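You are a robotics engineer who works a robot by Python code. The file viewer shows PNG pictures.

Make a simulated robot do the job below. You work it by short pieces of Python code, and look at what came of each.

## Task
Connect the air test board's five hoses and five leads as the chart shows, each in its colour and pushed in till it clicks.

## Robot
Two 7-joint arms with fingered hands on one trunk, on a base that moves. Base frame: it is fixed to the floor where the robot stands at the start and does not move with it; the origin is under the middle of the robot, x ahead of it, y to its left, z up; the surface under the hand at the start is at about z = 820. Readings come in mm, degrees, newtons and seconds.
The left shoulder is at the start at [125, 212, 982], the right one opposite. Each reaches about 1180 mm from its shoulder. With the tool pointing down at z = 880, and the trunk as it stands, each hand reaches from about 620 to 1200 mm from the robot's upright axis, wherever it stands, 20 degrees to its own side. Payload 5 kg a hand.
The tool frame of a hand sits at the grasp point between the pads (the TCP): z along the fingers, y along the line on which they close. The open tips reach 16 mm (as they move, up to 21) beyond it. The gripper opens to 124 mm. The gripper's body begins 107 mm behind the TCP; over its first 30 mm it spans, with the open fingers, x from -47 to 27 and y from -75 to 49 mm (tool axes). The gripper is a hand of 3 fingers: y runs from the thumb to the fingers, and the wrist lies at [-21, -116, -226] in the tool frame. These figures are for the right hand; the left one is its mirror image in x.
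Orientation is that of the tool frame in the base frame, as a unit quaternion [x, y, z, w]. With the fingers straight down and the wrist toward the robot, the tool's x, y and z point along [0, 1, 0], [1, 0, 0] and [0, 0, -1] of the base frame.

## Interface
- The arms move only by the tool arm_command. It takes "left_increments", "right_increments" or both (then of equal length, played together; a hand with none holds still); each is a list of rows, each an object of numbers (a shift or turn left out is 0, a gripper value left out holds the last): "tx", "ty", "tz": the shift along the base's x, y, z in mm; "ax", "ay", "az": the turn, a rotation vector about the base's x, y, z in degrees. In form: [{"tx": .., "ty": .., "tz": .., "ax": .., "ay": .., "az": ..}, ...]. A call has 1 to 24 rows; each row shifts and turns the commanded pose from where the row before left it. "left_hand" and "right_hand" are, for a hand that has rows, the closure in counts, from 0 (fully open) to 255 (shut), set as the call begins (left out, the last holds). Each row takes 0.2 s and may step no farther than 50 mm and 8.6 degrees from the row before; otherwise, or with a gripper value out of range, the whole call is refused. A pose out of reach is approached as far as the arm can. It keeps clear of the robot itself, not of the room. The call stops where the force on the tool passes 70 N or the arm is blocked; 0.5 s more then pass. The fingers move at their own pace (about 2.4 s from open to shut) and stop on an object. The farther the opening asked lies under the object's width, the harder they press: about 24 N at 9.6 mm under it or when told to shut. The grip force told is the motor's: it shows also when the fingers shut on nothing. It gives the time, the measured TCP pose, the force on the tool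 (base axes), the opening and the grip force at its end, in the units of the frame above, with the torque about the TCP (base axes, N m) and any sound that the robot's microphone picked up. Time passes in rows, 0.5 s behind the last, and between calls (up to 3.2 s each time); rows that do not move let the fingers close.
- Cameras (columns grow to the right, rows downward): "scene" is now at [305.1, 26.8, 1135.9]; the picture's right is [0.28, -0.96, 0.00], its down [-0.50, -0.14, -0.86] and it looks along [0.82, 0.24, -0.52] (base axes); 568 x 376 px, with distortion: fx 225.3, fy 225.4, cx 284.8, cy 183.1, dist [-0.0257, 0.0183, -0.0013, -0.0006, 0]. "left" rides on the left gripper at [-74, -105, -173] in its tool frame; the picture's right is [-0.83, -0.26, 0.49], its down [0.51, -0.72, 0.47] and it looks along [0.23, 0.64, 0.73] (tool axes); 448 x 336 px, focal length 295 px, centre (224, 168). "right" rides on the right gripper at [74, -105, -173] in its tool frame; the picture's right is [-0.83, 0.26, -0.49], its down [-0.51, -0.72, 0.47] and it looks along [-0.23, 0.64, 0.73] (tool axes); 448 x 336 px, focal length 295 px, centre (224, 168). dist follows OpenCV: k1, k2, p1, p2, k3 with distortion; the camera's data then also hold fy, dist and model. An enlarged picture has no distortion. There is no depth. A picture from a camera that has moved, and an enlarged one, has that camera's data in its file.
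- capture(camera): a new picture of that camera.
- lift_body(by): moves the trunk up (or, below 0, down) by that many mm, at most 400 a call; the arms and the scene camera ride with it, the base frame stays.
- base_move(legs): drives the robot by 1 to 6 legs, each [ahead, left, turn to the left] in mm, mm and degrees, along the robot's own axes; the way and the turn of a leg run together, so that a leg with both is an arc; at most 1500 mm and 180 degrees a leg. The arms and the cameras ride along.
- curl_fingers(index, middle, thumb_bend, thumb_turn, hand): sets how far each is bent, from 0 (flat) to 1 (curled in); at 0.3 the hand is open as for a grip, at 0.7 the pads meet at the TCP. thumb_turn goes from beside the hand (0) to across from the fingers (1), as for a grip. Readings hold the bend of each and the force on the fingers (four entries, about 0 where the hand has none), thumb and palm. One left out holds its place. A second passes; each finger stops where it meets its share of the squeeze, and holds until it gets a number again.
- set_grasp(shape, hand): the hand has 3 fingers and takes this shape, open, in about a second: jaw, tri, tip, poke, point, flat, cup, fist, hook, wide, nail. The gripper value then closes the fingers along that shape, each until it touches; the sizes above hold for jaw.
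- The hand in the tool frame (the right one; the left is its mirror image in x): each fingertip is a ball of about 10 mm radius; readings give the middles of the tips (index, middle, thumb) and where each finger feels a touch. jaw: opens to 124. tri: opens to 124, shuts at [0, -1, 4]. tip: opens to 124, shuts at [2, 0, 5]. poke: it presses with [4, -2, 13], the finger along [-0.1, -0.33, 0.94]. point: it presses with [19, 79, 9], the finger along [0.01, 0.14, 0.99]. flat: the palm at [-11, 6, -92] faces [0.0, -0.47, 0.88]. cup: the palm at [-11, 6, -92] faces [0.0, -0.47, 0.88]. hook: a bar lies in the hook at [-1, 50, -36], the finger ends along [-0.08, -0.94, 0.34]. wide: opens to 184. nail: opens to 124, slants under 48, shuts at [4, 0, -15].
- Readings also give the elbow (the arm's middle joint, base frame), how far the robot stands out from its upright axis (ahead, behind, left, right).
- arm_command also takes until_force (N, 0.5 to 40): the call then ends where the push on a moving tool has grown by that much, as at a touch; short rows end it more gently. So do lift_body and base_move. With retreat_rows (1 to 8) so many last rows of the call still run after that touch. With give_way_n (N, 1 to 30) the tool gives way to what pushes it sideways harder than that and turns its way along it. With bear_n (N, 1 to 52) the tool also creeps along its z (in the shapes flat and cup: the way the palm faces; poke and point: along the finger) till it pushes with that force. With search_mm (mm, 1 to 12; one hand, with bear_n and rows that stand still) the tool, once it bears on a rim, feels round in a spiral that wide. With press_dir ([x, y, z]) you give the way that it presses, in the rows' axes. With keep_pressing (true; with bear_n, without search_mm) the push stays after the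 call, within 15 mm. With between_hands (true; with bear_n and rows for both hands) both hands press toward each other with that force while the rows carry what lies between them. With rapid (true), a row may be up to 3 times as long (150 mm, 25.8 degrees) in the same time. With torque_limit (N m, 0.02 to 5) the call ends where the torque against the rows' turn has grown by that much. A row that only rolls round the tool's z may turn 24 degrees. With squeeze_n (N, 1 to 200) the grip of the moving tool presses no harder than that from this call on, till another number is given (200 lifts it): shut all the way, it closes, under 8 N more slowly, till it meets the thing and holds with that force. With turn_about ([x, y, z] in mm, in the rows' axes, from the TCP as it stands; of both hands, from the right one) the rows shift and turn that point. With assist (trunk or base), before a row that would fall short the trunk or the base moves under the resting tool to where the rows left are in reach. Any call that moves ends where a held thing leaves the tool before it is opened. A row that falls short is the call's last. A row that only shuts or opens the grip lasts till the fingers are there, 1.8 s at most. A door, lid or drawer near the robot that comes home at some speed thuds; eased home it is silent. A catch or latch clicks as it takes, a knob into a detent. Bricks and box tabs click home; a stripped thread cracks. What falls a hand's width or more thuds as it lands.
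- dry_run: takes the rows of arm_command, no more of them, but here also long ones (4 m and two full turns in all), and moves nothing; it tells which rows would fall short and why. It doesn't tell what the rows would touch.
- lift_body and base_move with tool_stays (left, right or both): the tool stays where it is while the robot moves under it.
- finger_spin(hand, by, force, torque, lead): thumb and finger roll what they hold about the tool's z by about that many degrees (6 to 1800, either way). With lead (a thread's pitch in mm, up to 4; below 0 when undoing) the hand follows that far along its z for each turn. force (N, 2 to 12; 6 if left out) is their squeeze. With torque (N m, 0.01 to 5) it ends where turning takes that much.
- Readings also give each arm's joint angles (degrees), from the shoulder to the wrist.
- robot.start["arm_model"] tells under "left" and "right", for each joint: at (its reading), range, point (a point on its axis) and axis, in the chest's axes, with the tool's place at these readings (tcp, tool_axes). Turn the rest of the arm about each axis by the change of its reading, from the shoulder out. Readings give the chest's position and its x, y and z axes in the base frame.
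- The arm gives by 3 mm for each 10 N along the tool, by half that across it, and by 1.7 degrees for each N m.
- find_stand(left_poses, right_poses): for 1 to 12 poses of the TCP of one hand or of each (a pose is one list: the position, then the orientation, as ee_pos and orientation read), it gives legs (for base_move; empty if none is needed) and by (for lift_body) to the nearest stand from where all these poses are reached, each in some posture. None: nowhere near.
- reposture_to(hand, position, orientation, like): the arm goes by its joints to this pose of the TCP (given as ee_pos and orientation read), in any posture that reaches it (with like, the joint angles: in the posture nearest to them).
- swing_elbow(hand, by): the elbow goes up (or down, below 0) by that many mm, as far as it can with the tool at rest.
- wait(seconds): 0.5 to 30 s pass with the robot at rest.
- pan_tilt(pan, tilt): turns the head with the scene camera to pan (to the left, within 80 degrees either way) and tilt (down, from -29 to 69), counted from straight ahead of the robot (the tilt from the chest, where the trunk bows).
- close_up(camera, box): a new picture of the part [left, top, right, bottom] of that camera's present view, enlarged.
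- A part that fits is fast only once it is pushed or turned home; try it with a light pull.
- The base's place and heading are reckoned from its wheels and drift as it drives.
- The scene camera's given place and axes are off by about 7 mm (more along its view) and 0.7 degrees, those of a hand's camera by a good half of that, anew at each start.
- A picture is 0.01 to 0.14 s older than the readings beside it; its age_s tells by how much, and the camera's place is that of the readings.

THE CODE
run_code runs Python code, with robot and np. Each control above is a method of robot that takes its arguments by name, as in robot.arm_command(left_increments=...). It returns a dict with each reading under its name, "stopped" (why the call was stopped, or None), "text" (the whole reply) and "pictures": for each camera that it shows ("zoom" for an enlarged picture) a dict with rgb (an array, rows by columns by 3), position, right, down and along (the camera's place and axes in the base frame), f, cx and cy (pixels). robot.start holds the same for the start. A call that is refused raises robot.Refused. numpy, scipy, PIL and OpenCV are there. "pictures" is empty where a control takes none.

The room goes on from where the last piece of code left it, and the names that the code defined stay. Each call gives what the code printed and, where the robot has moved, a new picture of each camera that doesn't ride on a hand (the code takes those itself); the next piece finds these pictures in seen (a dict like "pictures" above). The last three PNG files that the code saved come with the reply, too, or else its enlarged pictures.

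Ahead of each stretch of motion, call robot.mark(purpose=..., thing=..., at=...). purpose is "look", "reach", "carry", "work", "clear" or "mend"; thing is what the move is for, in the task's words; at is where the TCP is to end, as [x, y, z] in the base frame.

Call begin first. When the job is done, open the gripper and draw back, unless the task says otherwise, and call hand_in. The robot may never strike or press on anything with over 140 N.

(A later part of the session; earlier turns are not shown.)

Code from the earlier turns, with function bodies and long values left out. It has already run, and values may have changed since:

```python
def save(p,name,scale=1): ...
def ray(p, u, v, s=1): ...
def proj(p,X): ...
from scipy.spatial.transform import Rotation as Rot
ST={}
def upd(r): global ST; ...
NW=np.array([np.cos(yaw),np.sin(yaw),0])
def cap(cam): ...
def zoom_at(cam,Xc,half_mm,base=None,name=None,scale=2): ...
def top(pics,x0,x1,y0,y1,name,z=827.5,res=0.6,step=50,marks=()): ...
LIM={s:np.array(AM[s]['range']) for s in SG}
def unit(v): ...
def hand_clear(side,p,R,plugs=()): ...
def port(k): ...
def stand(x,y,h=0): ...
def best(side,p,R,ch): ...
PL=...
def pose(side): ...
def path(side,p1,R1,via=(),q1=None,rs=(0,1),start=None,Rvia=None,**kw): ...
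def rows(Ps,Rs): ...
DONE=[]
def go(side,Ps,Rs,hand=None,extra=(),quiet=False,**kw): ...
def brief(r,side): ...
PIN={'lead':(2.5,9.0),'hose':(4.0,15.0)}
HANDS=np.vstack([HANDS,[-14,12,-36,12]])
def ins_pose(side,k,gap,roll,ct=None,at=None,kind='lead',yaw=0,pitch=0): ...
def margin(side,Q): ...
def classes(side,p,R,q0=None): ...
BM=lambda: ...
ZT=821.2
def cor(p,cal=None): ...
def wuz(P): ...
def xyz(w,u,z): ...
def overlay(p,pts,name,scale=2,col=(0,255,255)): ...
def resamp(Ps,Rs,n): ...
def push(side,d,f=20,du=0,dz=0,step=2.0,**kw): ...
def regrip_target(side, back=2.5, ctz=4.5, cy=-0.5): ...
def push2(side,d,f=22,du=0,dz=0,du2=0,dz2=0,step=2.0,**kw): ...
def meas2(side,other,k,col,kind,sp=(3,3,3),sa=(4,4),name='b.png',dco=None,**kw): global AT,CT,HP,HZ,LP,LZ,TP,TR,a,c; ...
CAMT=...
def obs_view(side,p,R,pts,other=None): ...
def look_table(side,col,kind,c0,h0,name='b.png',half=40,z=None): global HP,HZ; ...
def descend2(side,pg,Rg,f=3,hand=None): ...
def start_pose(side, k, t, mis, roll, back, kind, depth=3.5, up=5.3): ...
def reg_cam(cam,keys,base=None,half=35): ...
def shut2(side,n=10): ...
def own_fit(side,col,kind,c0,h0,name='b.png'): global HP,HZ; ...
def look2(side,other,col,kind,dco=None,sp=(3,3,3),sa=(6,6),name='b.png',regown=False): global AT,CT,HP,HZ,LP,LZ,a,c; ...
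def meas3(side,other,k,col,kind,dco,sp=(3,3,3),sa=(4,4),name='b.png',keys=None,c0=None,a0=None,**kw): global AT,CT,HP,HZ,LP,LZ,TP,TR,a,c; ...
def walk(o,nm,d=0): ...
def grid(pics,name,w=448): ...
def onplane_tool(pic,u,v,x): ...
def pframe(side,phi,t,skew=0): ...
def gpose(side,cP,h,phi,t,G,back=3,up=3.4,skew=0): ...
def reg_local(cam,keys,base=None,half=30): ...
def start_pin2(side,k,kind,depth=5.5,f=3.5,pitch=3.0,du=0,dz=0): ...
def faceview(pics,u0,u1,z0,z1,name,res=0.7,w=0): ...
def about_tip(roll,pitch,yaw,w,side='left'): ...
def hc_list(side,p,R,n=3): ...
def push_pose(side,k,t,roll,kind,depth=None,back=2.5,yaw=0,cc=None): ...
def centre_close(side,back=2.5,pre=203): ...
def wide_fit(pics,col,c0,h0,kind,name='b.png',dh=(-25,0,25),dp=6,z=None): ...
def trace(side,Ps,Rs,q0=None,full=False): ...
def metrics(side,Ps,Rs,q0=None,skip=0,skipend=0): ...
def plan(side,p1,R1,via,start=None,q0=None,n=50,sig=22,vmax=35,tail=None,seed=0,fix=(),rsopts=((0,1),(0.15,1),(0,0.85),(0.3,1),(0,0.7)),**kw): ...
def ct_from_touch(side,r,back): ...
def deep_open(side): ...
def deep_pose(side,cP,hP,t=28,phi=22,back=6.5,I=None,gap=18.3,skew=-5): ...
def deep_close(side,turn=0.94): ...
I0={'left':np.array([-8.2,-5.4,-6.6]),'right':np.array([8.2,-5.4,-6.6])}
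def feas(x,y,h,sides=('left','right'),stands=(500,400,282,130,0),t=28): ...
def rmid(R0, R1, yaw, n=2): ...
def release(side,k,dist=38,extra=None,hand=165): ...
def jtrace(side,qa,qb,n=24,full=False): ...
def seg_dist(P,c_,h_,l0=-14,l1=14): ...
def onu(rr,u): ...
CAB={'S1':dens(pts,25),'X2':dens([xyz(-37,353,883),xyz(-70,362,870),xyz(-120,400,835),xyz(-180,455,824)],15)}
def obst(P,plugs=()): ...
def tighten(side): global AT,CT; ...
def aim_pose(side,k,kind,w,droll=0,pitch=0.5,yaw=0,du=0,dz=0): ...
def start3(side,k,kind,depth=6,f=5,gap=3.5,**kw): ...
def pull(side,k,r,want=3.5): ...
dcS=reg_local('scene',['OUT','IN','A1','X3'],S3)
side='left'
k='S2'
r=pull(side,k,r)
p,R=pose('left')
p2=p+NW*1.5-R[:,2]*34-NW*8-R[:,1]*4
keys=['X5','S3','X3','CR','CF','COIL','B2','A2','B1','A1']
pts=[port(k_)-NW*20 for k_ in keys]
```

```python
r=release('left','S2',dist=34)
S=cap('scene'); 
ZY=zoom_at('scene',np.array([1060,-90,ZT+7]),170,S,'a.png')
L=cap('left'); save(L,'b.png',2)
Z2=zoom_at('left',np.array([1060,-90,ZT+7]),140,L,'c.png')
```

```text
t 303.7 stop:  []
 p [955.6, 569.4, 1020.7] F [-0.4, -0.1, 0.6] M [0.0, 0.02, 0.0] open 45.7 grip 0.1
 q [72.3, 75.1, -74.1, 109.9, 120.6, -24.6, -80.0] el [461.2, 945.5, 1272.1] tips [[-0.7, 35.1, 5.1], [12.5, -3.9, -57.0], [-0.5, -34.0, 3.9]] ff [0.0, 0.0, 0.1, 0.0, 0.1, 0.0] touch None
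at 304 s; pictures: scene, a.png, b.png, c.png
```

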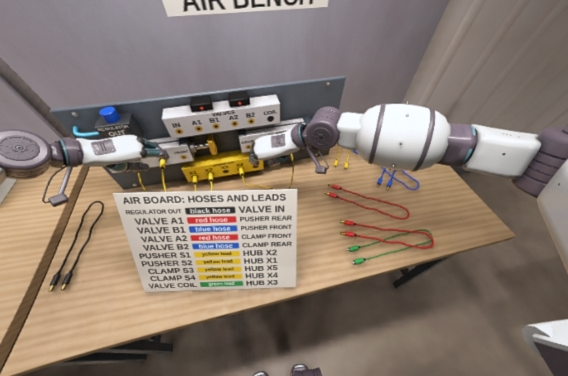

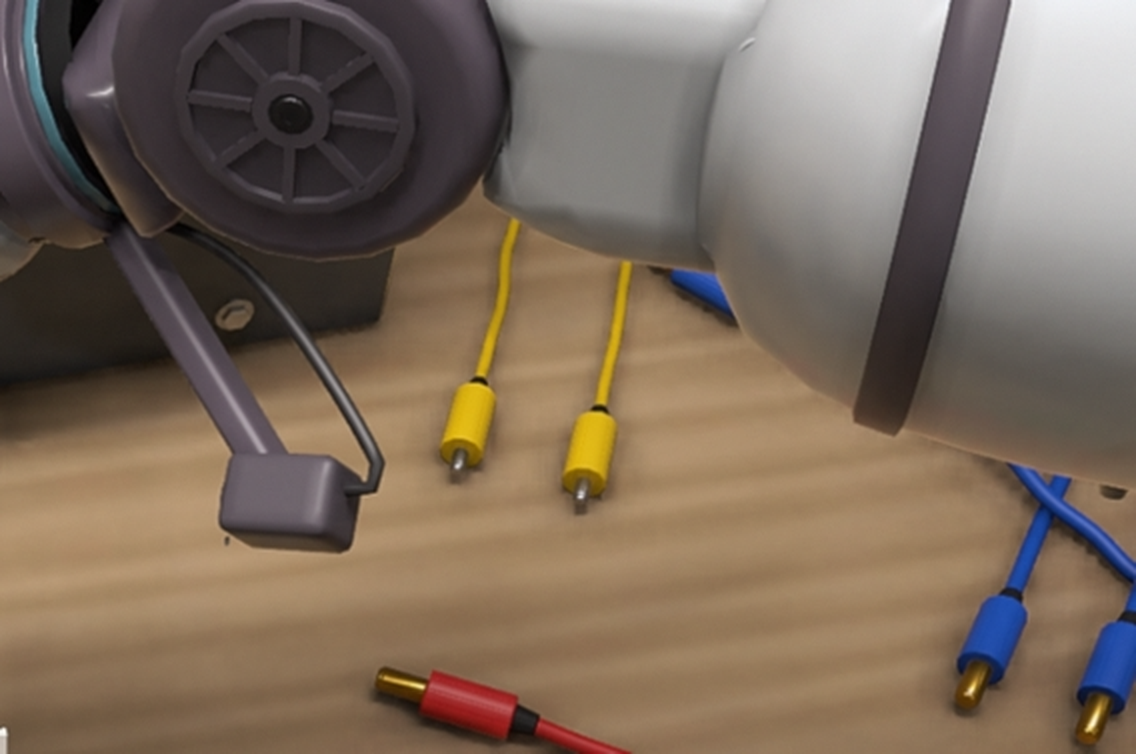

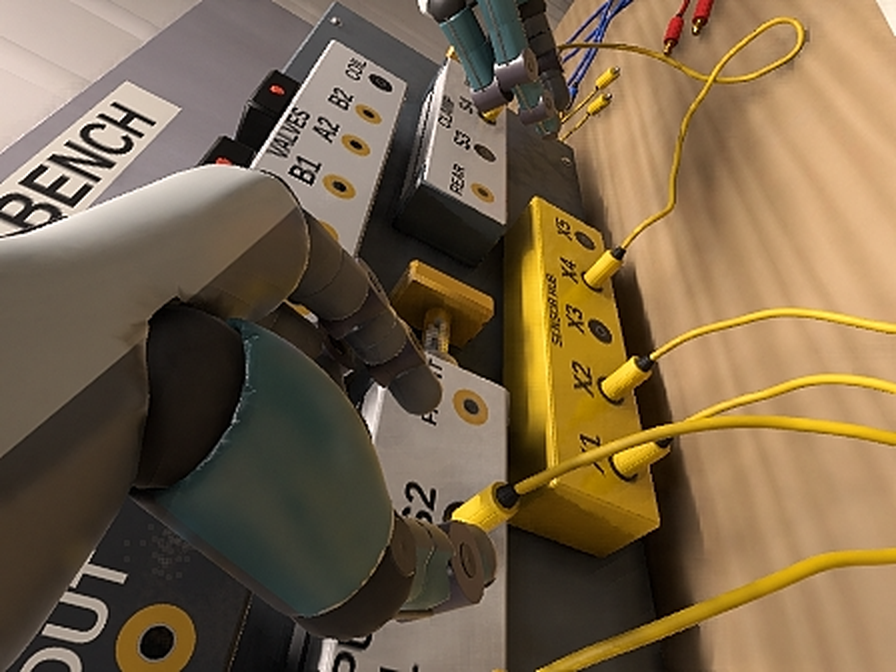

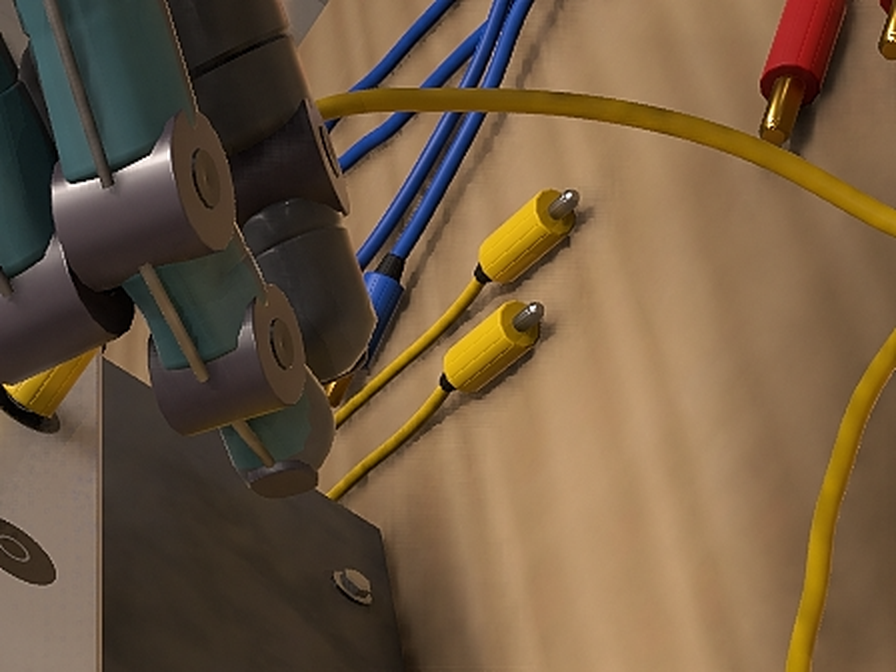

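```python
print(PL)
dcL=reg_local('left',['S3','CR','X5','X3','COIL','B2'],L)
Sx=cap('scene'); Sx['dc']=dcS
res={}
for nm,(x,y,h) in dict(y2a=(1045,-48,152),y2b=(1025,-87,152)).items():
    c0=np.array([x,y,ZT+7]); A=zoom_at('scene',c0,40,Sx); A['dc']=dcS; B=zoom_at('left',c0,40,L); B['dc']=dcL
    res[nm]=wide_fit([A,B],'yellow',c0,h,'lead',name=('a.png' if nm=='y2a' else 'b.png'),dh=(-10,0,10),dp=4)
for nm,(cc,h) in res.items():
    pg,Rg,ct,at=deep_pose('right',cc,h,I=I0['right'],back=7.5)
    print(nm,wuz(cc),hand_clear('right',pg,Rg,DONE)); 
    for q in classes('right',pg,Rg): print('  ',q.round(),margin('right',q[None]).round())
```

```text
{'y1a': ('right', 676, 98, 192), 'y1b': ('right', 680, 57, 192), 'y2a': ('right', 1045, -48, 152), 'y2b': ('right', 1025, -87, 152), 'g1': ('right', 683, 3, 95), 'g2': ('right', 643, 1, 95), 'r1a': ('right', 731, -2, 72), 'r1b': ('right', 771, -12, 72), 'r2a': ('right', 892, 10, 58), 'r2b': ('right', 925, -13, 58), 'bAa': ('right', 1102, -155, 33), 'bAb': ('right', 1127, -197, 25), 'bBa': ('right', 928, -190, 143), 'bBb': ('right', 910, -222, 146), 'y3a': ('left', 908, 710, 0), 'y3b': ('left', 910, 668, 0), 'y4a': ('left', 803, 767, -140), 'y4b': ('left', 815, 741, -160), 'ka': ('left', 717, 868, 180), 'kb': ('left', 714, 837, 180)}
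reg left ['CR', 'S3', 'CR', 'S3', 'X5', 'X3', 'B2', 'COIL', 'B2', 'COIL'] [ 0.26  0.49 -0.37 -0.12  0.04  0.02] rms 0.20
plug [1042.34  -48.65  828.07] heading 152.2 score 0.50
plug [1023.24  -85.94  828.17] heading 152.5 score 0.50
y2a [  -9.52 -138.88  828.2 ] {'table': (5, 12), 'board': (-4, 16), 'chart': (408, 16), 'plugs': (209, 16), 'cable': (496, 11)}
   [  92.   32. -110.   48.  105.  -95.  124.] [20.]
   [  92.   32. -110.   48.  -75.   95.  -56.] [20.]
   [  78.  -12.   73.   48.   96.  105. -106.] [10.]
   [  78.  -12.   73.   48.  -84. -105.   74.] [10.]
y2b [ -31.93 -174.29  828.2 ] {'table': (5, 12), 'board': (30, 16), 'chart': (415, 16), 'plugs': (237, 16), 'cable': (530, 11)}
   [  93.   36. -110.   52.  104.  -94.  123.] [21.]
   [  93.   36. -110.   52.  -76.   94.  -57.] [21.]
   [  79.  -12.   79.   52.   89.  101. -111.] [11.]
   [  68.   -6.   50.   52.  -63. -114.   72.] [1.]
at 304 s; pictures: a.png, b.png
```

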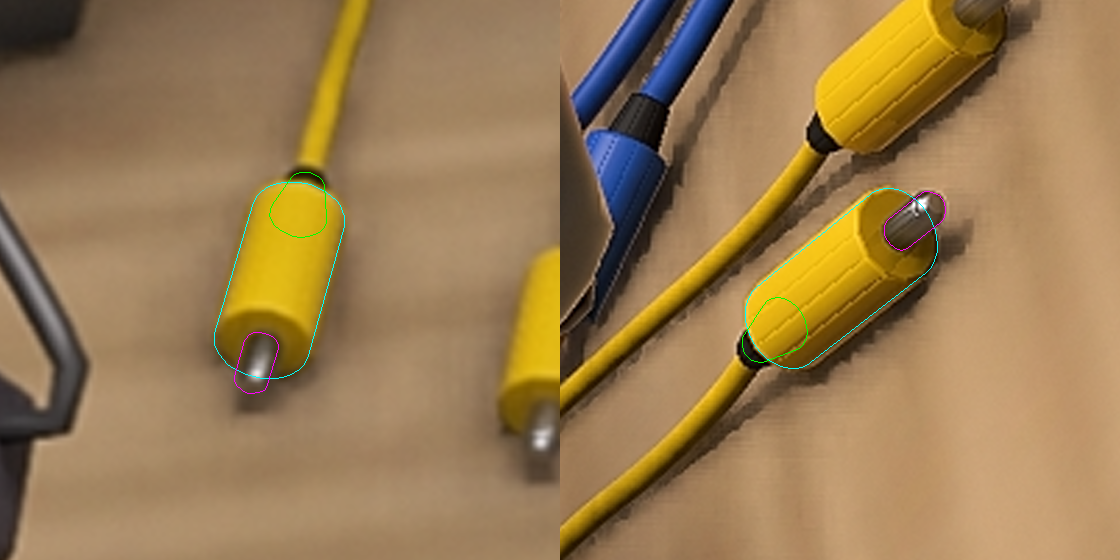

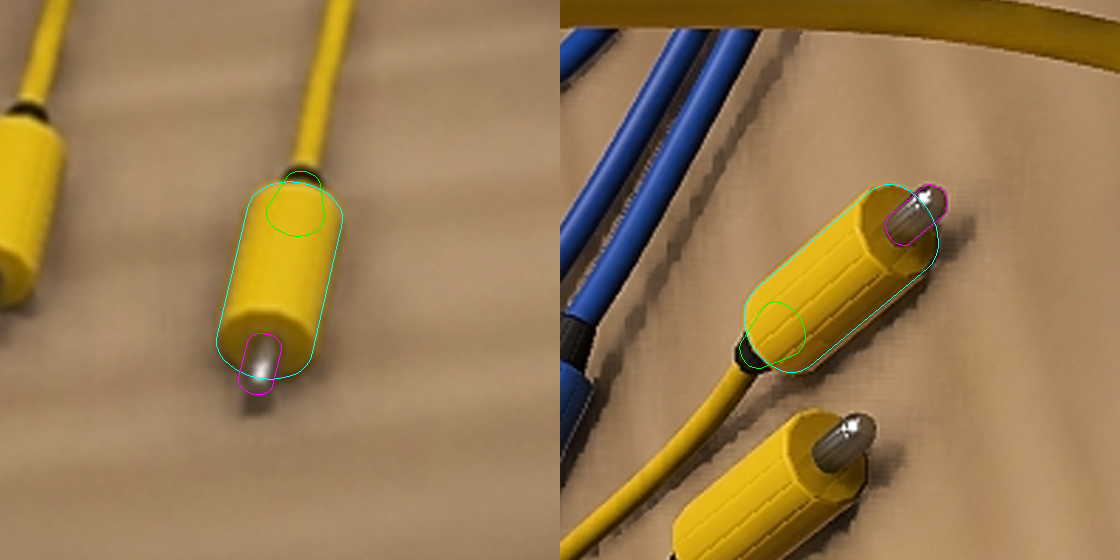

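```python
print(HANDS)
cc,h=res['y2a']
for t in (22,28,34):
    for phi in (14,22,28):
        pg,Rg,ct,at=deep_pose('right',cc,h,I=I0['right'],back=7.5,t=t,phi=phi)
        hc=hand_clear('right',pg,Rg,DONE); b=best('right',pg,Rg,stand(296.5,282))
        print(t,phi,hc['board'],hc['table'],b)
feas(cc[0],cc[1],h); feas(*res['y2b'][0][:2],res['y2b'][1])
T=top([Sx],850,1350,-450,100,'a.png')
```

```text
[[ -21.   -83.  -182.    38. ]
 [ -20.   -55.  -145.    22. ]
 [   5.   -55.  -145.    22. ]
 [ -20.   -20.  -122.    18. ]
 [  14.   -20.  -122.    18. ]
 [ -20.    15.   -98.    17. ]
 [  14.    15.   -98.    17. ]
 [ -20.    45.   -76.    15. ]
 [  12.    45.   -76.    15. ]
 [   5.   -28.  -100.    22. ]
 [   2.   -42.   -65.    17. ]
 [   1.   -36.   -32.    12. ]
 [   5.    40.   -32.    12. ]
 [ -14.5   40.   -37.    13.5]
 [  76.  -111.  -180.    20. ]
 [  45.  -100.  -180.    12. ]
 [ -21.  -116.  -226.    55. ]
 [ -12.5   11.   -37.    12. ]]
22 14 (-47, 16) (12, 12) (-10, 1, array([  71.,   30.,  -60.,   54.,   56., -114.,  126.]), array([ 695., -147., 1136.]))
22 22 (-16, 16) (5, 12) (20, 10, array([  75.,   36.,  -70.,   56.,   72., -105.,  129.]), array([ 689., -182., 1166.]))
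22 28 (7, 16) (0, 12) (44, 16, array([ 77.,  39., -76.,  58.,  81., -99., 129.]), array([ 682., -202., 1182.]))
28 14 (-24, 16) (12, 12) (-19, 6, array([  81.,   29.,  -83.,   45.,   77., -109.,  123.]), array([ 727., -136., 1191.]))
28 22 (-4, 16) (5, 12) (14, 10, array([  81.,   33.,  -83.,   48.,   84., -105.,  124.]), array([ 715., -162., 1194.]))
28 28 (18, 16) (0, 12) (39, 14, array([  80.,   35.,  -82.,   50.,   89., -101.,  125.]), array([ 704., -179., 1195.]))
34 14 (-2, 16) (11, 12) (-15, 6, array([  85.,   24.,  -94.,   34.,   87., -109.,  116.]), array([ 750.,  -97., 1204.]))
34 22 (14, 16) (5, 12) (15, 9, array([  85.,   28.,  -94.,   37.,   95., -106.,  117.]), array([ 739., -125., 1209.]))
34 28 (31, 16) (1, 12) (39, 14, array([  86.,   31., -100.,   39.,  104., -101.,  118.]), array([ 734., -144., 1221.]))
(np.float64(1042.3374325501384), np.float64(-48.64756123054976), np.float64(152.16202061790239)) left board (-15, 5) chart (405, 5) 500:-- 400:-- 282:-- 130:-- 0:10/4
(np.float64(1042.3374325501384), np.float64(-48.64756123054976), np.float64(152.16202061790239)) right board (-4, 16) chart (407, 16) 500:-- 400:3/11 282:14/10 130:23/11 0:28/12
(np.float64(1023.235699463128), np.float64(-85.93801698563071), np.float64(152.49196222007762)) left board (-12, 8) chart (407, 5) 500:-- 400:-- 282:-- 130:-- 0:31/12
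(np.float64(1023.235699463128), np.float64(-85.93801698563071), np.float64(152.49196222007762)) right board (30, 16) chart (414, 16) 500:-- 400:43/15 282:53/20 130:63/21 0:67/24
at 304 s; pictures: a.png
```

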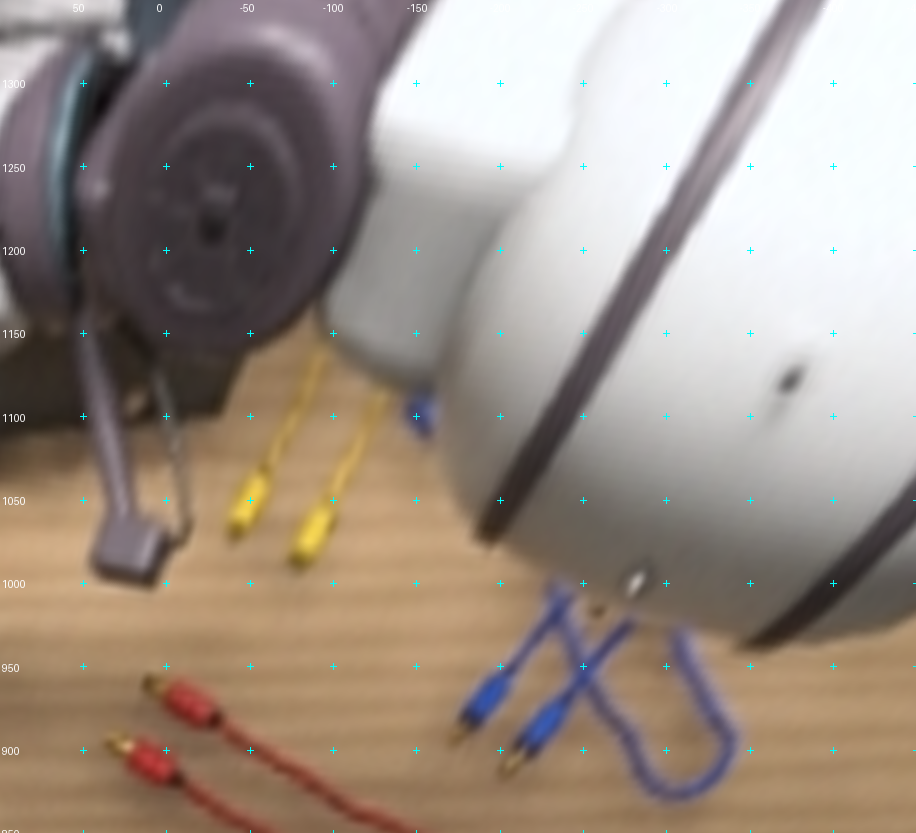

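```python
CTr=np.array([4.0,-9.5,8.]); ATr=unit(np.array([-0.88,0.1,0.46])); CTl=CTr*[-1,1,1]; ATl=ATr*[-1,1,1]
order=[('X5','lead'),('S3','lead'),('X3','lead'),('CR','hose'),('B2','hose'),('CF','hose'),('A2','hose'),('COIL','lead'),('B1','hose'),('PF','hose'),('A1','hose'),('PR','hose'),('OUT','hose'),('IN','hose')]
dn=list(DONE)
for kk,kind in order:
    for sd,ct,at in (('right',CTr,ATr),('left',CTl,ATl)):
        out=[]
        for roll in (5,18,30):
            p,R=ins_pose(sd,kk,-PIN[kind][1]-2,roll,ct,at,kind); hc=hand_clear(sd,p,R,dn); b=best(sd,p,R,stand(296.5,282))
            out.append('r%d b%s p%s c%s ch%d %s'%(roll,hc['board'],hc['plugs'],hc['cable'][0],hc['chart'][0],'--' if b is None else '%d/%d'%(b[0],b[1])))
        print(kk,sd,' | '.join(out))
    dn.append(kk)
```

```text
X5 right r5 b(-1, 13) p(23, 12) c122 ch116 108/47 | r18 b(4, 13) p(13, 1) c135 ch136 106/49 | r30 b(2, 13) p(-1, 1) c147 ch157 108/53
X5 left r5 b(4, 13) p(20, 11) c131 ch71 48/15 | r18 b(4, 13) p(10, 11) c115 ch67 26/8 | r30 b(2, 13) p(1, 11) c93 ch77 3/3
S3 right r5 b(-1, 13) p(30, 11) c216 ch115 149/41 | r18 b(3, 13) p(20, 11) c230 ch130 148/43 | r30 b(2, 13) p(12, 11) c242 ch146 135/46
S3 left r5 b(-1, 13) p(27, 12) c223 ch61 92/33 | r18 b(3, 13) p(40, 12) c213 ch54 82/26 | r30 b(2, 13) p(52, 12) c193 ch59 57/19
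X3 right r5 b(-1, 13) p(20, 11) c39 ch96 79/27 | r18 b(4, 13) p(10, 11) c50 ch112 79/31 | r30 b(4, 17) p(1, 11) c61 ch129 88/36
X3 left r5 b(-1, 13) p(20, 11) c37 ch49 31/10 | r18 b(4, 13) p(10, 11) c27 ch46 8/3 | r30 b(4, 17) p(1, 11) c18 ch58 11/0
CR right r5 b(4, 17) p(26, 11) c171 ch89 116/41 | r18 b(4, 13) p(17, 11) c185 ch94 127/42 | r30 b(2, 13) p(8, 11) c197 ch106 126/43
CR left r5 b(-1, 13) p(25, 12) c174 ch48 98/31 | r18 b(3, 13) p(38, 12) c164 ch41 76/23 | r30 b(2, 13) p(49, 12) c155 ch48 49/16
B2 right r5 b(-1, 13) p(114, 11) c267 ch144 183/38 | r18 b(4, 13) p(107, 11) c280 ch134 172/39 | r30 b(4, 17) p(98, 11) c291 ch127 157/40
B2 left r5 b(-1, 13) p(114, 11) c267 ch118 118/35 | r18 b(4, 13) p(107, 11) c257 ch93 110/34 | r30 b(4, 17) p(99, 11) c245 ch69 108/34
CF right r5 b(-1, 13) p(25, 12) c331 ch215 158/45 | r18 b(3, 13) p(38, 12) c344 ch224 166/48 | r30 b(4, 17) p(49, 12) c357 ch233 167/53
CF left r5 b(4, 17) p(26, 11) c335 ch88 89/33 | r18 b(4, 13) p(17, 11) c284 ch81 81/30 | r30 b(4, 17) p(7, 0) c235 ch84 73/24
A2 right r5 b(-1, 13) p(17, 11) c248 ch137 169/38 | r18 b(4, 13) p(8, 11) c260 ch121 156/38 | r30 b(4, 17) p(-1, 11) c265 ch107 147/40
A2 left r5 b(-1, 13) p(23, 12) c245 ch113 108/33 | r18 b(4, 13) p(33, 12) c235 ch87 99/33 | r30 b(4, 17) p(42, 12) c220 ch62 101/34
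COIL right r5 b(-1, 13) p(24, 12) c299 ch167 190/38 | r18 b(4, 13) p(35, 12) c313 ch166 174/39 | r30 b(4, 17) p(46, 12) c324 ch165 160/42
COIL left r5 b(4, 13) p(23, 11) c302 ch125 132/38 | r18 b(4, 13) p(13, 11) c292 ch100 119/36 | r30 b(4, 17) p(4, 11) c282 ch77 106/36
B1 right r5 b(-1, 13) p(20, 11) c237 ch130 157/40 | r18 b(4, 13) p(10, 11) c242 ch113 143/39 | r30 b(4, 17) p(1, 11) c237 ch98 124/40
B1 left r5 b(-1, 13) p(23, 12) c230 ch107 108/32 | r18 b(4, 13) p(34, 12) c222 ch82 99/32 | r30 b(4, 17) p(44, 12) c202 ch55 107/34
PF right r5 b(-1, 13) p(25, 12) c95 ch48 94/33 | r18 b(3, 13) p(16, 1) c108 ch50 87/31 | r30 b(3, 13) p(-1, 1) c114 ch62 81/29
PF left r5 b(4, 17) p(26, 11) c106 ch10 93/35 | r18 b(4, 13) p(17, 11) c90 ch7 88/38 | r30 b(2, 13) p(8, 11) c76 ch27 91/41
A1 right r5 b(-1, 13) p(17, 11) c213 ch124 146/41 | r18 b(4, 13) p(8, 11) c226 ch106 135/41 | r30 b(4, 17) p(-1, 11) c219 ch89 118/40
A1 left r5 b(-1, 13) p(23, 12) c220 ch103 96/31 | r18 b(4, 13) p(33, 12) c211 ch77 98/33 | r30 b(4, 17) p(42, 12) c195 ch50 105/34
PR right r5 b(4, 17) p(26, 11) c45 ch11 65/19 | r18 b(4, 13) p(17, 11) c35 ch11 69/22 | r30 b(4, 17) p(8, 11) c26 ch27 65/22
PR left r5 b(-1, 13) p(25, 12) c44 ch128 168/45 | r18 b(3, 13) p(38, 12) c57 ch138 183/50 | r30 b(4, 13) p(49, 12) c68 ch146 198/55
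OUT right r5 b(-1, 13) p(116, 11) c133 ch103 135/27 | r18 b(4, 13) p(109, 11) c128 ch81 115/32 | r30 b(3, 13) p(84, 16) c121 ch58 101/34
OUT left r5 b(-1, 13) p(116, 11) c133 ch139 161/38 | r18 b(4, 13) p(108, 11) c128 ch142 160/41 | r30 b(3, 13) p(100, 11) c121 ch144 151/45
IN right r5 b(4, 13) p(20, 11) c176 ch118 141/44 | r18 b(4, 13) p(10, 11) c190 ch99 124/43 | r30 b(4, 17) p(1, 11) c201 ch80 109/41
IN left r5 b(-1, 13) p(23, 12) c179 ch100 97/32 | r18 b(4, 13) p(34, 12) c169 ch73 109/34 | r30 b(4, 17) p(44, 12) c160 ch46 110/36
at 304 s; pictures: none, as the robot has not moved
```

```python
W1=np.array([wuz(x) for x in CAB['S1']])
def cab_like(k,du_end):
    W=W1.copy(); s_=np.linspace(0,1,len(W)); W[:,1]=wuz(port(k))[1]+du_end*s_**1.5; W[:,2]=821+(W[:,2]-821)*(port(k)[2]-821)/(980-821); return np.array([xyz(*x) for x in W])
CAB['S4']=cab_like('S4',-10); CAB['S2']=cab_like('S2',40)
L['dc']=dcL
overlay(L,np.vstack([CAB['S4'],CAB['S2']]),'a.png',2); overlay(Sx,np.vstack([CAB['S4'],CAB['S2']]),'b.png',2)
side='right'; cP,hP=res['y2b']
pg,Rg,ct,at=deep_pose(side,cP,hP,I=I0[side],back=7.5)
p0,R0=pose(side); 
def yaw_between(R0,R1): 
    v=Rot.from_matrix(R1@R0.T).as_rotvec(); return np.degrees(v)
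print(yaw_between(R0,Rg), wuz(pg), wuz(np.array([748,182,1085.])), ST['right_fingertips'])
```

```text
[ -6.64 -42.44 143.33] [ -46.48 -190.83  827.86] [-281.71  117.53 1085.  ] [[1.9, 23.3, 4.8], [-11.5, -5.1, -57.2], [-0.5, -25.3, 2.6]]
at 304 s; pictures: a.png, b.png
```

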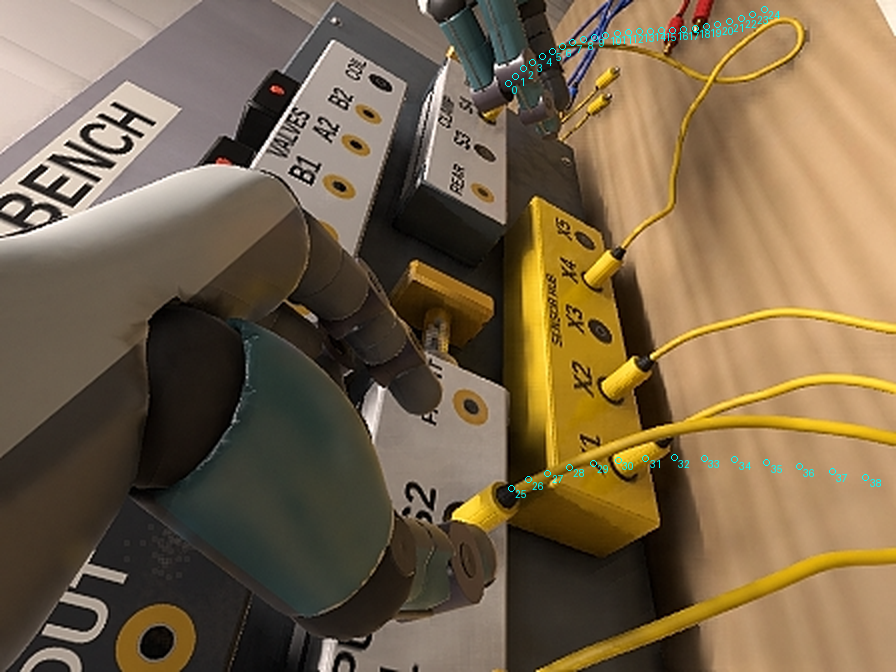

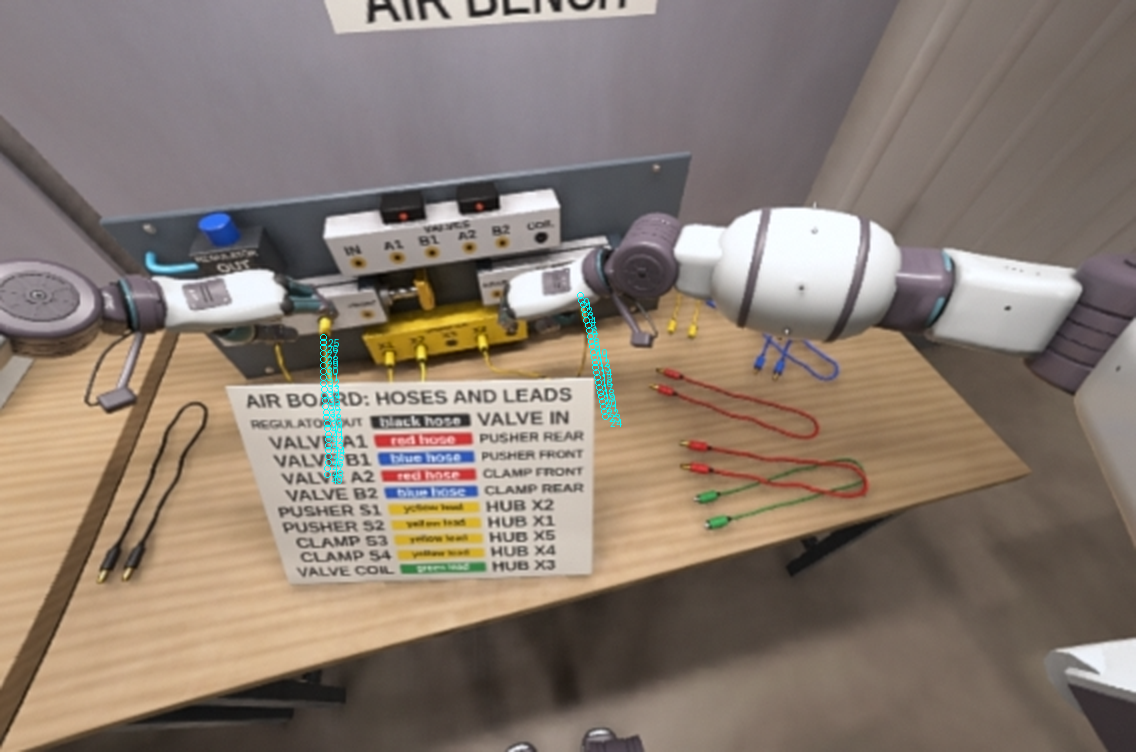

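```python
def dense(P,step=1.0):
    P=np.array(P,float); d=np.r_[0,np.cumsum(np.linalg.norm(np.diff(P,axis=0),axis=1))]; s_=np.arange(0,d[-1],step); return np.c_[[np.interp(s_,d,P[:,i]) for i in range(P.shape[1])]].T
def tri_cable(A,ptsA,B,polyB,sc=2,zmin=822,rng=(60,1100)):
    qa,qb=cor(A),cor(B); PB=dense(np.array(polyB)/sc,0.25); out=[]
    for uv in np.array(ptsA)/sc:
        o,d=ray(qa,uv) if isinstance(ray(qa,uv),tuple) else (qa['position'],ray(qa,uv)); d=unit(np.ravel(d)); ts=np.arange(*rng,1.0); X=o+np.outer(ts,d); X=X[X[:,2]>=zmin]
        U=proj(qb,X); e=np.linalg.norm(U[:,None]-PB[None],axis=-1).min(1); i=e.argmin(); out.append(X[i]); print(wuz(X[i]).round(),e[i].round(1),end='; ')
    print(); return np.array(out)
C4=tri_cable(L,[(562,48),(600,46),(640,52),(675,64),(705,78),(730,82)],Sx,[(583,292),(586,315),(587,335),(585,355),(580,378),(575,395)])
C2=tri_cable(L,[(520,490),(560,470),(620,445),(690,426),(760,421),(830,427),(890,440)],Sx,[(325,335),(325,350),(326,365),(327,380),(330,420),(335,470)])
```

```text
Traceback (most recent call last):
  File "code220", line 9, in <module>
    C4=tri_cable(L,[(562,48),(600,46),(640,52),(675,64),(705,78),(730,82)],Sx,[(583,292),(586,315),(587,335),(585,355),(580,378),(575,395)])
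  File "code220", line 6, in tri_cable
    o,d=ray(qa,uv) if isinstance(ray(qa,uv),tuple) else (qa['position'],ray(qa,uv)); d=unit(np.ravel(d)); ts=np.arange(*rng,1.0); X=o+np.outer(ts,d); X=X[X[:,2]>=zmin]
                                 ~~~^^^^^^^
TypeError: ray() missing 1 required positional argument: 'v'
at 304 s; pictures: none, as the robot has not moved
```

```python
print(ray(cor(L),100,100))
def tri_cable(A,ptsA,B,polyB,sc=2,zmin=822,rng=(60,1100)):
    qa,qb=cor(A),cor(B); PB=dense(np.array(polyB)/sc,0.25); out=[]
    for uv in np.array(ptsA)/sc:
        rr=ray(qa,*uv); d=unit(np.ravel(rr[1] if isinstance(rr,tuple) else rr)); o=np.array(qa['position']); ts=np.arange(*rng,1.0); X=o+np.outer(ts,d); X=X[X[:,2]>=zmin]
        U=proj(qb,X); e=np.linalg.norm(U[:,None]-PB[None],axis=-1).min(1); i=e.argmin(); out.append(X[i]); print(wuz(X[i]).round(),e[i].round(1),end='; ')
    print(); return np.array(out)
C4=tri_cable(L,[(562,48),(600,46),(640,52),(675,64),(705,78),(730,82)],Sx,[(583,292),(586,315),(587,335),(585,355),(580,378),(575,395)])
C2=tri_cable(L,[(520,490),(560,470),(620,445),(690,426),(760,421),(830,427),(890,440)],Sx,[(325,335),(325,350),(326,365),(327,380),(330,420),(335,470)])
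```

```text
(array([ 782.89,  673.3 , 1096.69]), array([ 0.69, -0.71,  0.14]))
[-85.  69. 961.] 0.1; [-103.   73.  936.] 0.0; [-118.   81.  908.] 0.1; [-126.   88.  879.] 0.1; [-132.   94.  854.] 0.1; [-141.  100.  837.] 1.7; 
[-36. 477. 979.] 0.1; [-56. 477. 974.] 0.0; [-80. 477. 967.] 0.1; [-102.  478.  956.] 0.1; [-118.  480.  943.] 0.2; [-130.  484.  928.] 0.1; [-138.  487.  914.] 0.1;
at 304 s; pictures: none, as the robot has not moved
```

```python
def cabw(W): return dense([xyz(*x) for x in W],8)
CAB['S4']=cabw([(-36,68,980),(-60,68,974),(-85,69,961),(-103,73,936),(-118,81,908),(-126,88,879),(-132,94,854),(-141,100,835)])
CAB['S2']=cabw([(-36,477,979),(-56,477,974),(-80,477,967),(-102,478,956),(-118,480,943),(-130,484,928),(-138,487,914),(-150,500,880),(-160,520,850)])
for roll in (8,14,20):
    p,R=ins_pose('right','X5',-11,roll,CTr,ATr); print(roll,hand_clear('right',p,R,DONE),hc_list('right',p,R))
print(hand_clear('right',p0,R0,DONE))
p1=pg+[0,0,22]
Rv=rmid(R0,Rg,-212,3)
via=[xyz(-110,110,1030),xyz(-170,-100,1030),xyz(-120,-240,940)]
s=plan(side,p1,Rg,via,Rvia=Rv,n=60,vmax=35)
```

```text
8 {'table': (81, 11), 'board': (0, 13), 'chart': (120, 14), 'plugs': (25, 12), 'cable': (48, 0)} [(13, -0.0), (17, 4.2), (7, 9.1)]
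14 {'table': (77, 11), 'board': (2, 13), 'chart': (130, 14), 'plugs': (22, 1), 'cable': (35, 0)} [(13, 2.3), (17, 4.2), (7, 9.1)]
20 {'table': (74, 11), 'board': (4, 17), 'chart': (140, 14), 'plugs': (9, 1), 'cable': (23, 1)} [(17, 4.3), (13, 4.6), (7, 9.1)]
{'table': (154, 11), 'board': (54, 13), 'chart': (69, 14), 'plugs': (53, 11), 'cable': (55, 11)}
rs (0.15, 1) via [array([ -93.,  132., 1006.]), array([-215.,  -48., 1020.]), array([-138., -385.,  980.])]
n 31 {'table': (27, 12, 'r31'), 'board': (30, 16, 'r31'), 'chart': (40, 14, 'r12'), 'plugs': (52, 11, 'r1'), 'cable': (53, 11, 'r1'), 'arm-board': (55, 0, 'r31'), 'margin': (0, 6, 'r20'), 'self': (55, 0, 'r1')} dq 17 q [  75.   37.  -65.   54.   72. -113.  123.]
at 304 s; pictures: none, as the robot has not moved
```

```python
def dry(side,Ps,Rs,n=24):
    if len(Ps)-1>n: Ps,Rs=resamp(Ps,Rs,n)
    r=robot.dry_run(**{side+'_increments':rows(Ps,Rs)}); print(r['text'][:700]); return r
r=dry(side,*s)
Q=trace(side,*s); print(np.c_[np.array([wuz(x) for x in s[0]])[-len(Q):].round(),Q.round()])
print(LIM['right'])
```

```text
every row is in reach
right fingertips at the last pose, as now bent (base frame): [[999.0, -119.0, 837.0], [1018.0, -124.0, 904.0], [1023.0, -82.0, 856.0]]
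n 31 {'table': (27, 12, 'r31'), 'board': (30, 16, 'r31'), 'chart': (40, 14, 'r12'), 'plugs': (52, 11, 'r1'), 'cable': (53, 11, 'r1'), 'arm-board': (55, 0, 'r31'), 'margin': (0, 6, 'r20'), 'self': (55, 0, 'r1')} dq 17 q [  75.   37.  -65.   54.   72. -113.  123.]
[[ -68.  163.  967.   80.   50.  -85.  110.   77.  -28.  -38.]
 [ -75.  155.  976.   81.   51.  -85.  111.   78.  -28.  -38.]
 [ -90.  132.  989.   81.   55.  -84.  114.   81.  -29.  -40.]
 [-102.  112.  996.   81.   58.  -84.  118.   72.  -30.  -30.]
 [-109.   99.  999.   78.   59.  -81.  121.   57.  -34.  -12.]
 [-117.   85. 1002.   75.   60.  -77.  125.   46.  -40.    0.]
 [-124.   69. 1004.   73.   60.  -75.  128.   38.  -47.   11.]
 [-131.   53. 1006.   71.   60.  -74.  130.   32.  -54.   19.]
 [-138.   35. 1007.   70.   60.  -73.  131.   28.  -62.   25.]
 [-144.   16. 1008.   70.   60.  -72.  132.   26.  -69.   31.]
 [-150.   -4. 1008.   69.   60.  -71.  133.   24.  -76.   36.]
 [-155.  -24. 1008.   69.   59.  -71.  133.   24.  -82.   40.]
 [-160.  -46. 1008.   69.   59.  -70.  132.   24.  -88.   44.]
 [-163.  -69. 1007.   69.   59.  -69.  131.   25.  -93.   48.]
 [-165.  -92. 1006.   69.   59.  -68.  129.   27.  -98.   52.]
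 [-167. -117. 1005.   69.   59.  -67.  126.   28. -102.   55.]
 [-167. -141. 1003.   69.   59.  -66.  123.   30. -105.   58.]
 [-166. -165. 1000.   69.   58.  -65.  120.   32. -108.   61.]
 [-164. -189.  997.   69.   58.  -64.  116.   34. -111.   64.]
 [-160. -210.  993.   69.   58.  -62.  111.   36. -113.   67.]
 [-156. -230.  988.   70.   57.  -63.  107.   39. -115.   71.]
 [-150. -247.  981.   74.   57.  -68.  102.   44. -115.   76.]
 [-144. -261.  974.   77.   57.  -71.   96.   49. -115.   81.]
 [-136. -272.  965.   78.   55.  -72.   91.   52. -115.   86.]
 [-126. -278.  954.   79.   54.  -73.   85.   56. -115.   90.]
 [-116. -279.  942.   79.   52.  -73.   79.   59. -115.   95.]
 [-105. -275.  928.   79.   50.  -73.   74.   62. -115.   99.]
 [ -92. -265.  912.   78.   47.  -71.   69.   65. -115.  105.]
 [ -78. -248.  894.   77.   44.  -69.   64.   67. -115.  110.]
 [ -64. -225.  874.   76.   41.  -67.   59.   69. -114.  116.]
 [ -52. -201.  857.   75.   38.  -66.   56.   71. -113.  121.]
 [ -46. -191.  850.   75.   37.  -65.   54.   72. -113.  123.]]
[[ -66.  170.]
 [ -23.  147.]
 [-147.  147.]
 [   2.  144.]
 [-164.  164.]
 [-115.  115.]
 [-172.  172.]]
at 304 s; pictures: scene
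```

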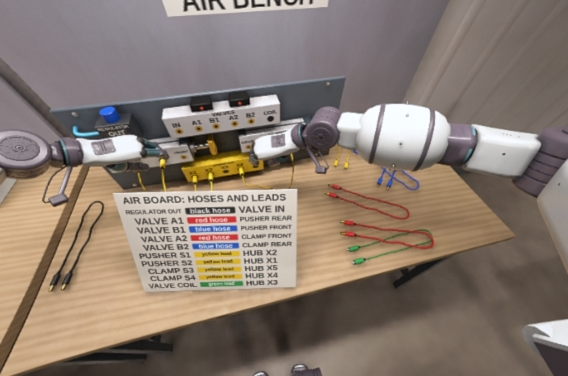

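```python
def addroll(side,R,deg):
    ax=R@(ATr if side=='right' else ATl); ax[2]=0; ax=unit(ax)
    return Rot.from_rotvec(ax*np.radians(deg*(1 if side=='right' else -1))).as_matrix()@R
for sg in (1,-1):
    Rv=[addroll(side,R_,sg*d_) for R_,d_ in zip(rmid(R0,Rg,-212,3),(0,12,16))]
    via=[xyz(-93,128,1006),xyz(-205,-48,1020),xyz(-130,-330,980)]
    s=path(side,p1,Rg,via=via,Rvia=Rv,vmax=35,rs=(0.1,1)); print(sg); Q=trace(side,*s); print(Q[:,5].round())
```

```text
1
n 31 {'table': (27, 12, 'r31'), 'board': (-3, 14, 'r25'), 'chart': (18, 14, 'r13'), 'plugs': (51, 11, 'r1'), 'cable': (53, 11, 'r1'), 'arm-board': (55, 0, 'r31'), 'margin': (0, 6, 'r17'), 'self': (55, 0, 'r1')} dq 18 q [  81.   39.  -81.   54.   83. -107.  125.]
[ -28.  -28.  -29.  -33.  -39.  -46.  -54.  -61.  -68.  -75.  -81.  -87.
  -92.  -97. -102. -106. -110. -114. -114. -115. -115. -115. -115. -115.
 -115. -114. -113. -112. -111. -109. -107. -107.]
-1
n 31 {'table': (27, 12, 'r31'), 'board': (28, 14, 'r23'), 'chart': (31, 14, 'r10'), 'plugs': (51, 11, 'r1'), 'cable': (53, 11, 'r1'), 'arm-board': (54, 0, 'r31'), 'margin': (0, 6, 'r17'), 'self': (55, 0, 'r1')} dq 18 q [  74.   37.  -64.   54.   71. -113.  123.]
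[ -28.  -28.  -29.  -32.  -38.  -45.  -52.  -60.  -68.  -76.  -83.  -90.
  -96. -101. -106. -109. -112. -114. -114. -115. -115. -115. -115. -115.
 -115. -115. -115. -115. -115. -114. -113. -113.]
at 304 s; pictures: none, as the robot has not moved
```

```python
Rv=rmid(R0,Rg,-212,3)
via=[xyz(-110,110,1010),xyz(-215,-60,900),xyz(-120,-340,870)]
s=plan(side,p1,Rg,via,Rvia=Rv,n=70,vmax=35,sig=18)
Q=trace(side,*s); print(np.c_[np.array([wuz(x) for x in s[0]])[-len(Q):].round(),Q.round()])
```

```text
rs (0.15, 1) via [array([ -88.,   98., 1053.]), array([-218., -100.,  955.]), array([-107., -402.,  877.])]
n 32 {'table': (27, 12, 'r32'), 'board': (30, 16, 'r32'), 'chart': (58, 14, 'r13'), 'plugs': (49, 11, 'r1'), 'cable': (53, 11, 'r1'), 'arm-board': (54, 0, 'r32'), 'margin': (0, 6, 'r26'), 'self': (53, 0, 'r3')} dq 16 q [  72.   36.  -59.   54.   66. -115.  122.]
n 32 {'table': (27, 12, 'r32'), 'board': (30, 16, 'r32'), 'chart': (58, 14, 'r13'), 'plugs': (49, 11, 'r1'), 'cable': (53, 11, 'r1'), 'arm-board': (54, 0, 'r32'), 'margin': (0, 6, 'r26'), 'self': (53, 0, 'r3')} dq 16 q [  72.   36.  -59.   54.   66. -115.  122.]
[[ -68.  163.  967.   80.   50.  -85.  110.   77.  -28.  -38.]
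 [ -71.  155.  977.   81.   51.  -85.  111.   79.  -29.  -39.]
 [ -79.  132.  997.   82.   54.  -84.  113.   82.  -29.  -41.]
 [ -92.  103. 1010.   82.   58.  -83.  115.   87.  -30.  -46.]
 [-101.   84. 1013.   82.   61.  -84.  118.   76.  -30.  -32.]
 [-108.   67. 1014.   80.   62.  -82.  122.   62.  -33.  -15.]
 [-115.   50. 1013.   78.   64.  -79.  125.   50.  -38.   -2.]
 [-122.   33. 1011.   75.   64.  -77.  127.   41.  -44.    9.]
 [-129.   14. 1007.   73.   65.  -75.  129.   35.  -50.   17.]
 [-135.   -5. 1002.   71.   65.  -74.  130.   30.  -57.   25.]
 [-141.  -24.  996.   70.   64.  -74.  131.   26.  -63.   31.]
 [-146.  -44.  989.   69.   64.  -74.  131.   24.  -70.   36.]
 [-151.  -65.  982.   69.   64.  -73.  130.   23.  -75.   41.]
 [-154.  -87.  974.   68.   63.  -73.  129.   23.  -81.   45.]
 [-157. -109.  966.   68.   63.  -73.  127.   23.  -85.   49.]
 [-158. -131.  958.   67.   62.  -72.  125.   24.  -90.   53.]
 [-158. -154.  950.   67.   61.  -71.  122.   25.  -93.   56.]
 [-157. -177.  942.   67.   61.  -70.  118.   27.  -96.   59.]
 [-154. -200.  934.   67.   60.  -69.  114.   29.  -99.   62.]
 [-150. -221.  927.   67.   59.  -68.  110.   31. -102.   65.]
 [-146. -241.  920.   67.   58.  -67.  105.   34. -104.   68.]
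 [-140. -258.  912.   67.   56.  -66.  100.   36. -106.   70.]
 [-134. -273.  905.   67.   55.  -65.   94.   38. -108.   73.]
 [-127. -285.  898.   67.   53.  -63.   88.   40. -110.   76.]
 [-119. -293.  892.   67.   51.  -62.   83.   41. -111.   79.]
 [-110. -296.  885.   68.   48.  -60.   77.   43. -113.   83.]
 [-101. -295.  879.   68.   46.  -58.   72.   45. -114.   86.]
 [ -91. -289.  873.   69.   44.  -59.   67.   48. -115.   92.]
 [ -81. -276.  867.   71.   42.  -59.   62.   52. -115.   98.]
 [ -71. -258.  861.   72.   40.  -60.   59.   57. -115.  104.]
 [ -60. -232.  856.   72.   38.  -60.   56.   62. -115.  112.]
 [ -50. -204.  852.   72.   37.  -60.   55.   65. -115.  119.]
 [ -46. -191.  850.   72.   36.  -59.   54.   66. -115.  122.]]
at 304 s; pictures: none, as the robot has not moved
```

```python
via=[xyz(-90,100,1045),xyz(-215,-95,958),xyz(-110,-385,885)]
s=path(side,p1,Rg,via=via,Rvia=Rv,vmax=35,rs=(0.15,1)); Q=trace(side,*s)
THING='yellow lead'
robot.mark(purpose='reach',thing='yellow lead (far right), first plug',at=list(pg.round()))
r=deep_open('right')
r=go(side,s[0][:19],s[1][:19])
print(Q[18].round())
save(cap('right'),'a.png',2)
```

```text
n 32 {'table': (27, 12, 'r32'), 'board': (28, 14, 'r23'), 'chart': (52, 14, 'r13'), 'plugs': (49, 11, 'r1'), 'cable': (53, 11, 'r1'), 'arm-board': (54, 0, 'r32'), 'margin': (0, 6, 'r25'), 'self': (53, 0, 'r3')} dq 16 q [  72.   36.  -59.   54.   66. -115.  122.]
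304.8 [0.76, 0.93, 0.57, 0.94] [[8.4, -5.8, -6.8], [-11.5, -5.1, -57.2], [14.1, -45.8, 3.9]]
t 308.9 stop:  []
 p [904.5, -112.9, 938.2] F [0.6, -0.1, -0.4] M [0.05, 0.02, -0.01] open 26.2 grip 0.0
 q [66.7, 59.2, -69.0, 114.5, 29.6, -100.2, 62.5] el [552.7, -326.0, 1196.2] tips [[8.2, -6.5, -7.2], [-11.5, -5.1, -57.2], [13.9, -44.2, 4.0]] ff [0.1, 0.0, 0.1, 0.0, 0.0, 0.0] touch None
[  67.   59.  -69.  115.   29. -101.   62.]
at 309 s; pictures: scene, a.png
```

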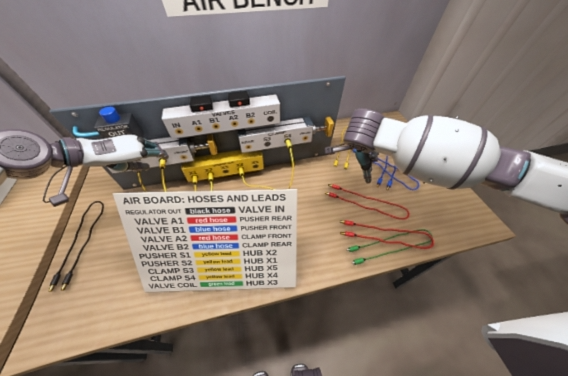

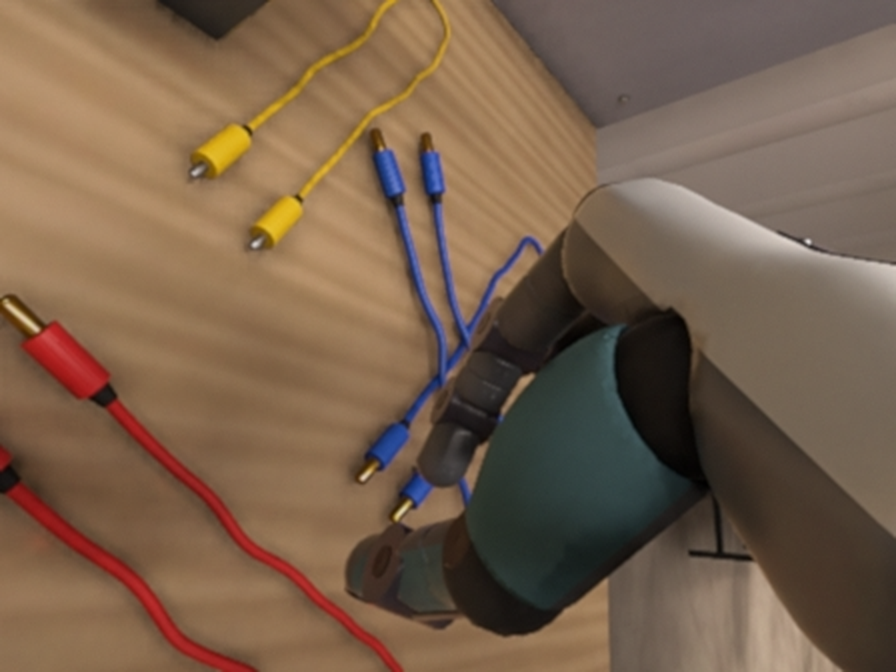

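```python
print(I0)
r=upd(robot.swing_elbow(hand='right',by=70)); brief(r,'right')
p,R=pose(side)
s2=(np.vstack([p[None],s[0][19:]]),np.concatenate([R[None],s[1][19:]])); Q=trace(side,*s2); print(Q[:,5].round())
m=metrics(side,*s2)
if m['cl']>20:
    r=go(side,*s2)
    HZ=zoom_at(side,cP,45,cap(side)); cP2,hP2=wide_fit([HZ],'yellow',cP,hP,'lead',dh=(0,),dp=3); print(cP2-cP,hP2-hP)
```

```text
{'left': array([-8.2, -5.4, -6.6]), 'right': array([ 8.2, -5.4, -6.6])}
t 310.3 stop:  []
 p [904.0, -112.5, 938.1] F [-0.8, -0.2, 0.0] M [0.0, -0.01, -0.02] open 26.2 grip 0.1
 q [84.8, 60.8, -91.3, 114.8, 36.0, -95.1, 70.7] el [574.6, -331.4, 1260.8] tips [[8.2, -6.5, -7.2], [-11.5, -5.1, -57.2], [13.9, -44.2, 4.0]] ff [0.0, 0.0, 0.0, 0.0, 0.0, 0.1] touch None
n 14 {'table': (27, 12, 'r14'), 'board': (28, 14, 'r5'), 'arm-board': (55, 0, 'r14'), 'margin': (4, 6, 'r12')} dq 6 q [  77.   38.  -70.   55.   76. -111.  124.]
[ -95.  -97.  -99. -101. -102. -104. -105. -106. -107. -108. -109. -110.
 -110. -111. -111.]
t 313.5 stop:  []
 p [1010.4, -105.6, 850.7] F [0.1, 0.6, 0.2] M [0.03, 0.01, 0.02] open 26.2 grip 0.1
 q [76.1, 37.8, -69.6, 54.5, 75.0, -110.8, 124.1] el [684.8, -197.1, 1177.8] tips [[8.2, -6.5, -7.2], [-11.5, -5.1, -57.2], [13.9, -44.2, 4.0]] ff [0.0, 0.1, 0.0, 0.0, 0.0, 0.0] touch None
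plug [1023.08  -84.79  828.26] heading 153.2 score 0.51
[-0.16  1.15  0.  ] 0.7203976433897026
at 314 s; pictures: scene, b.png
```

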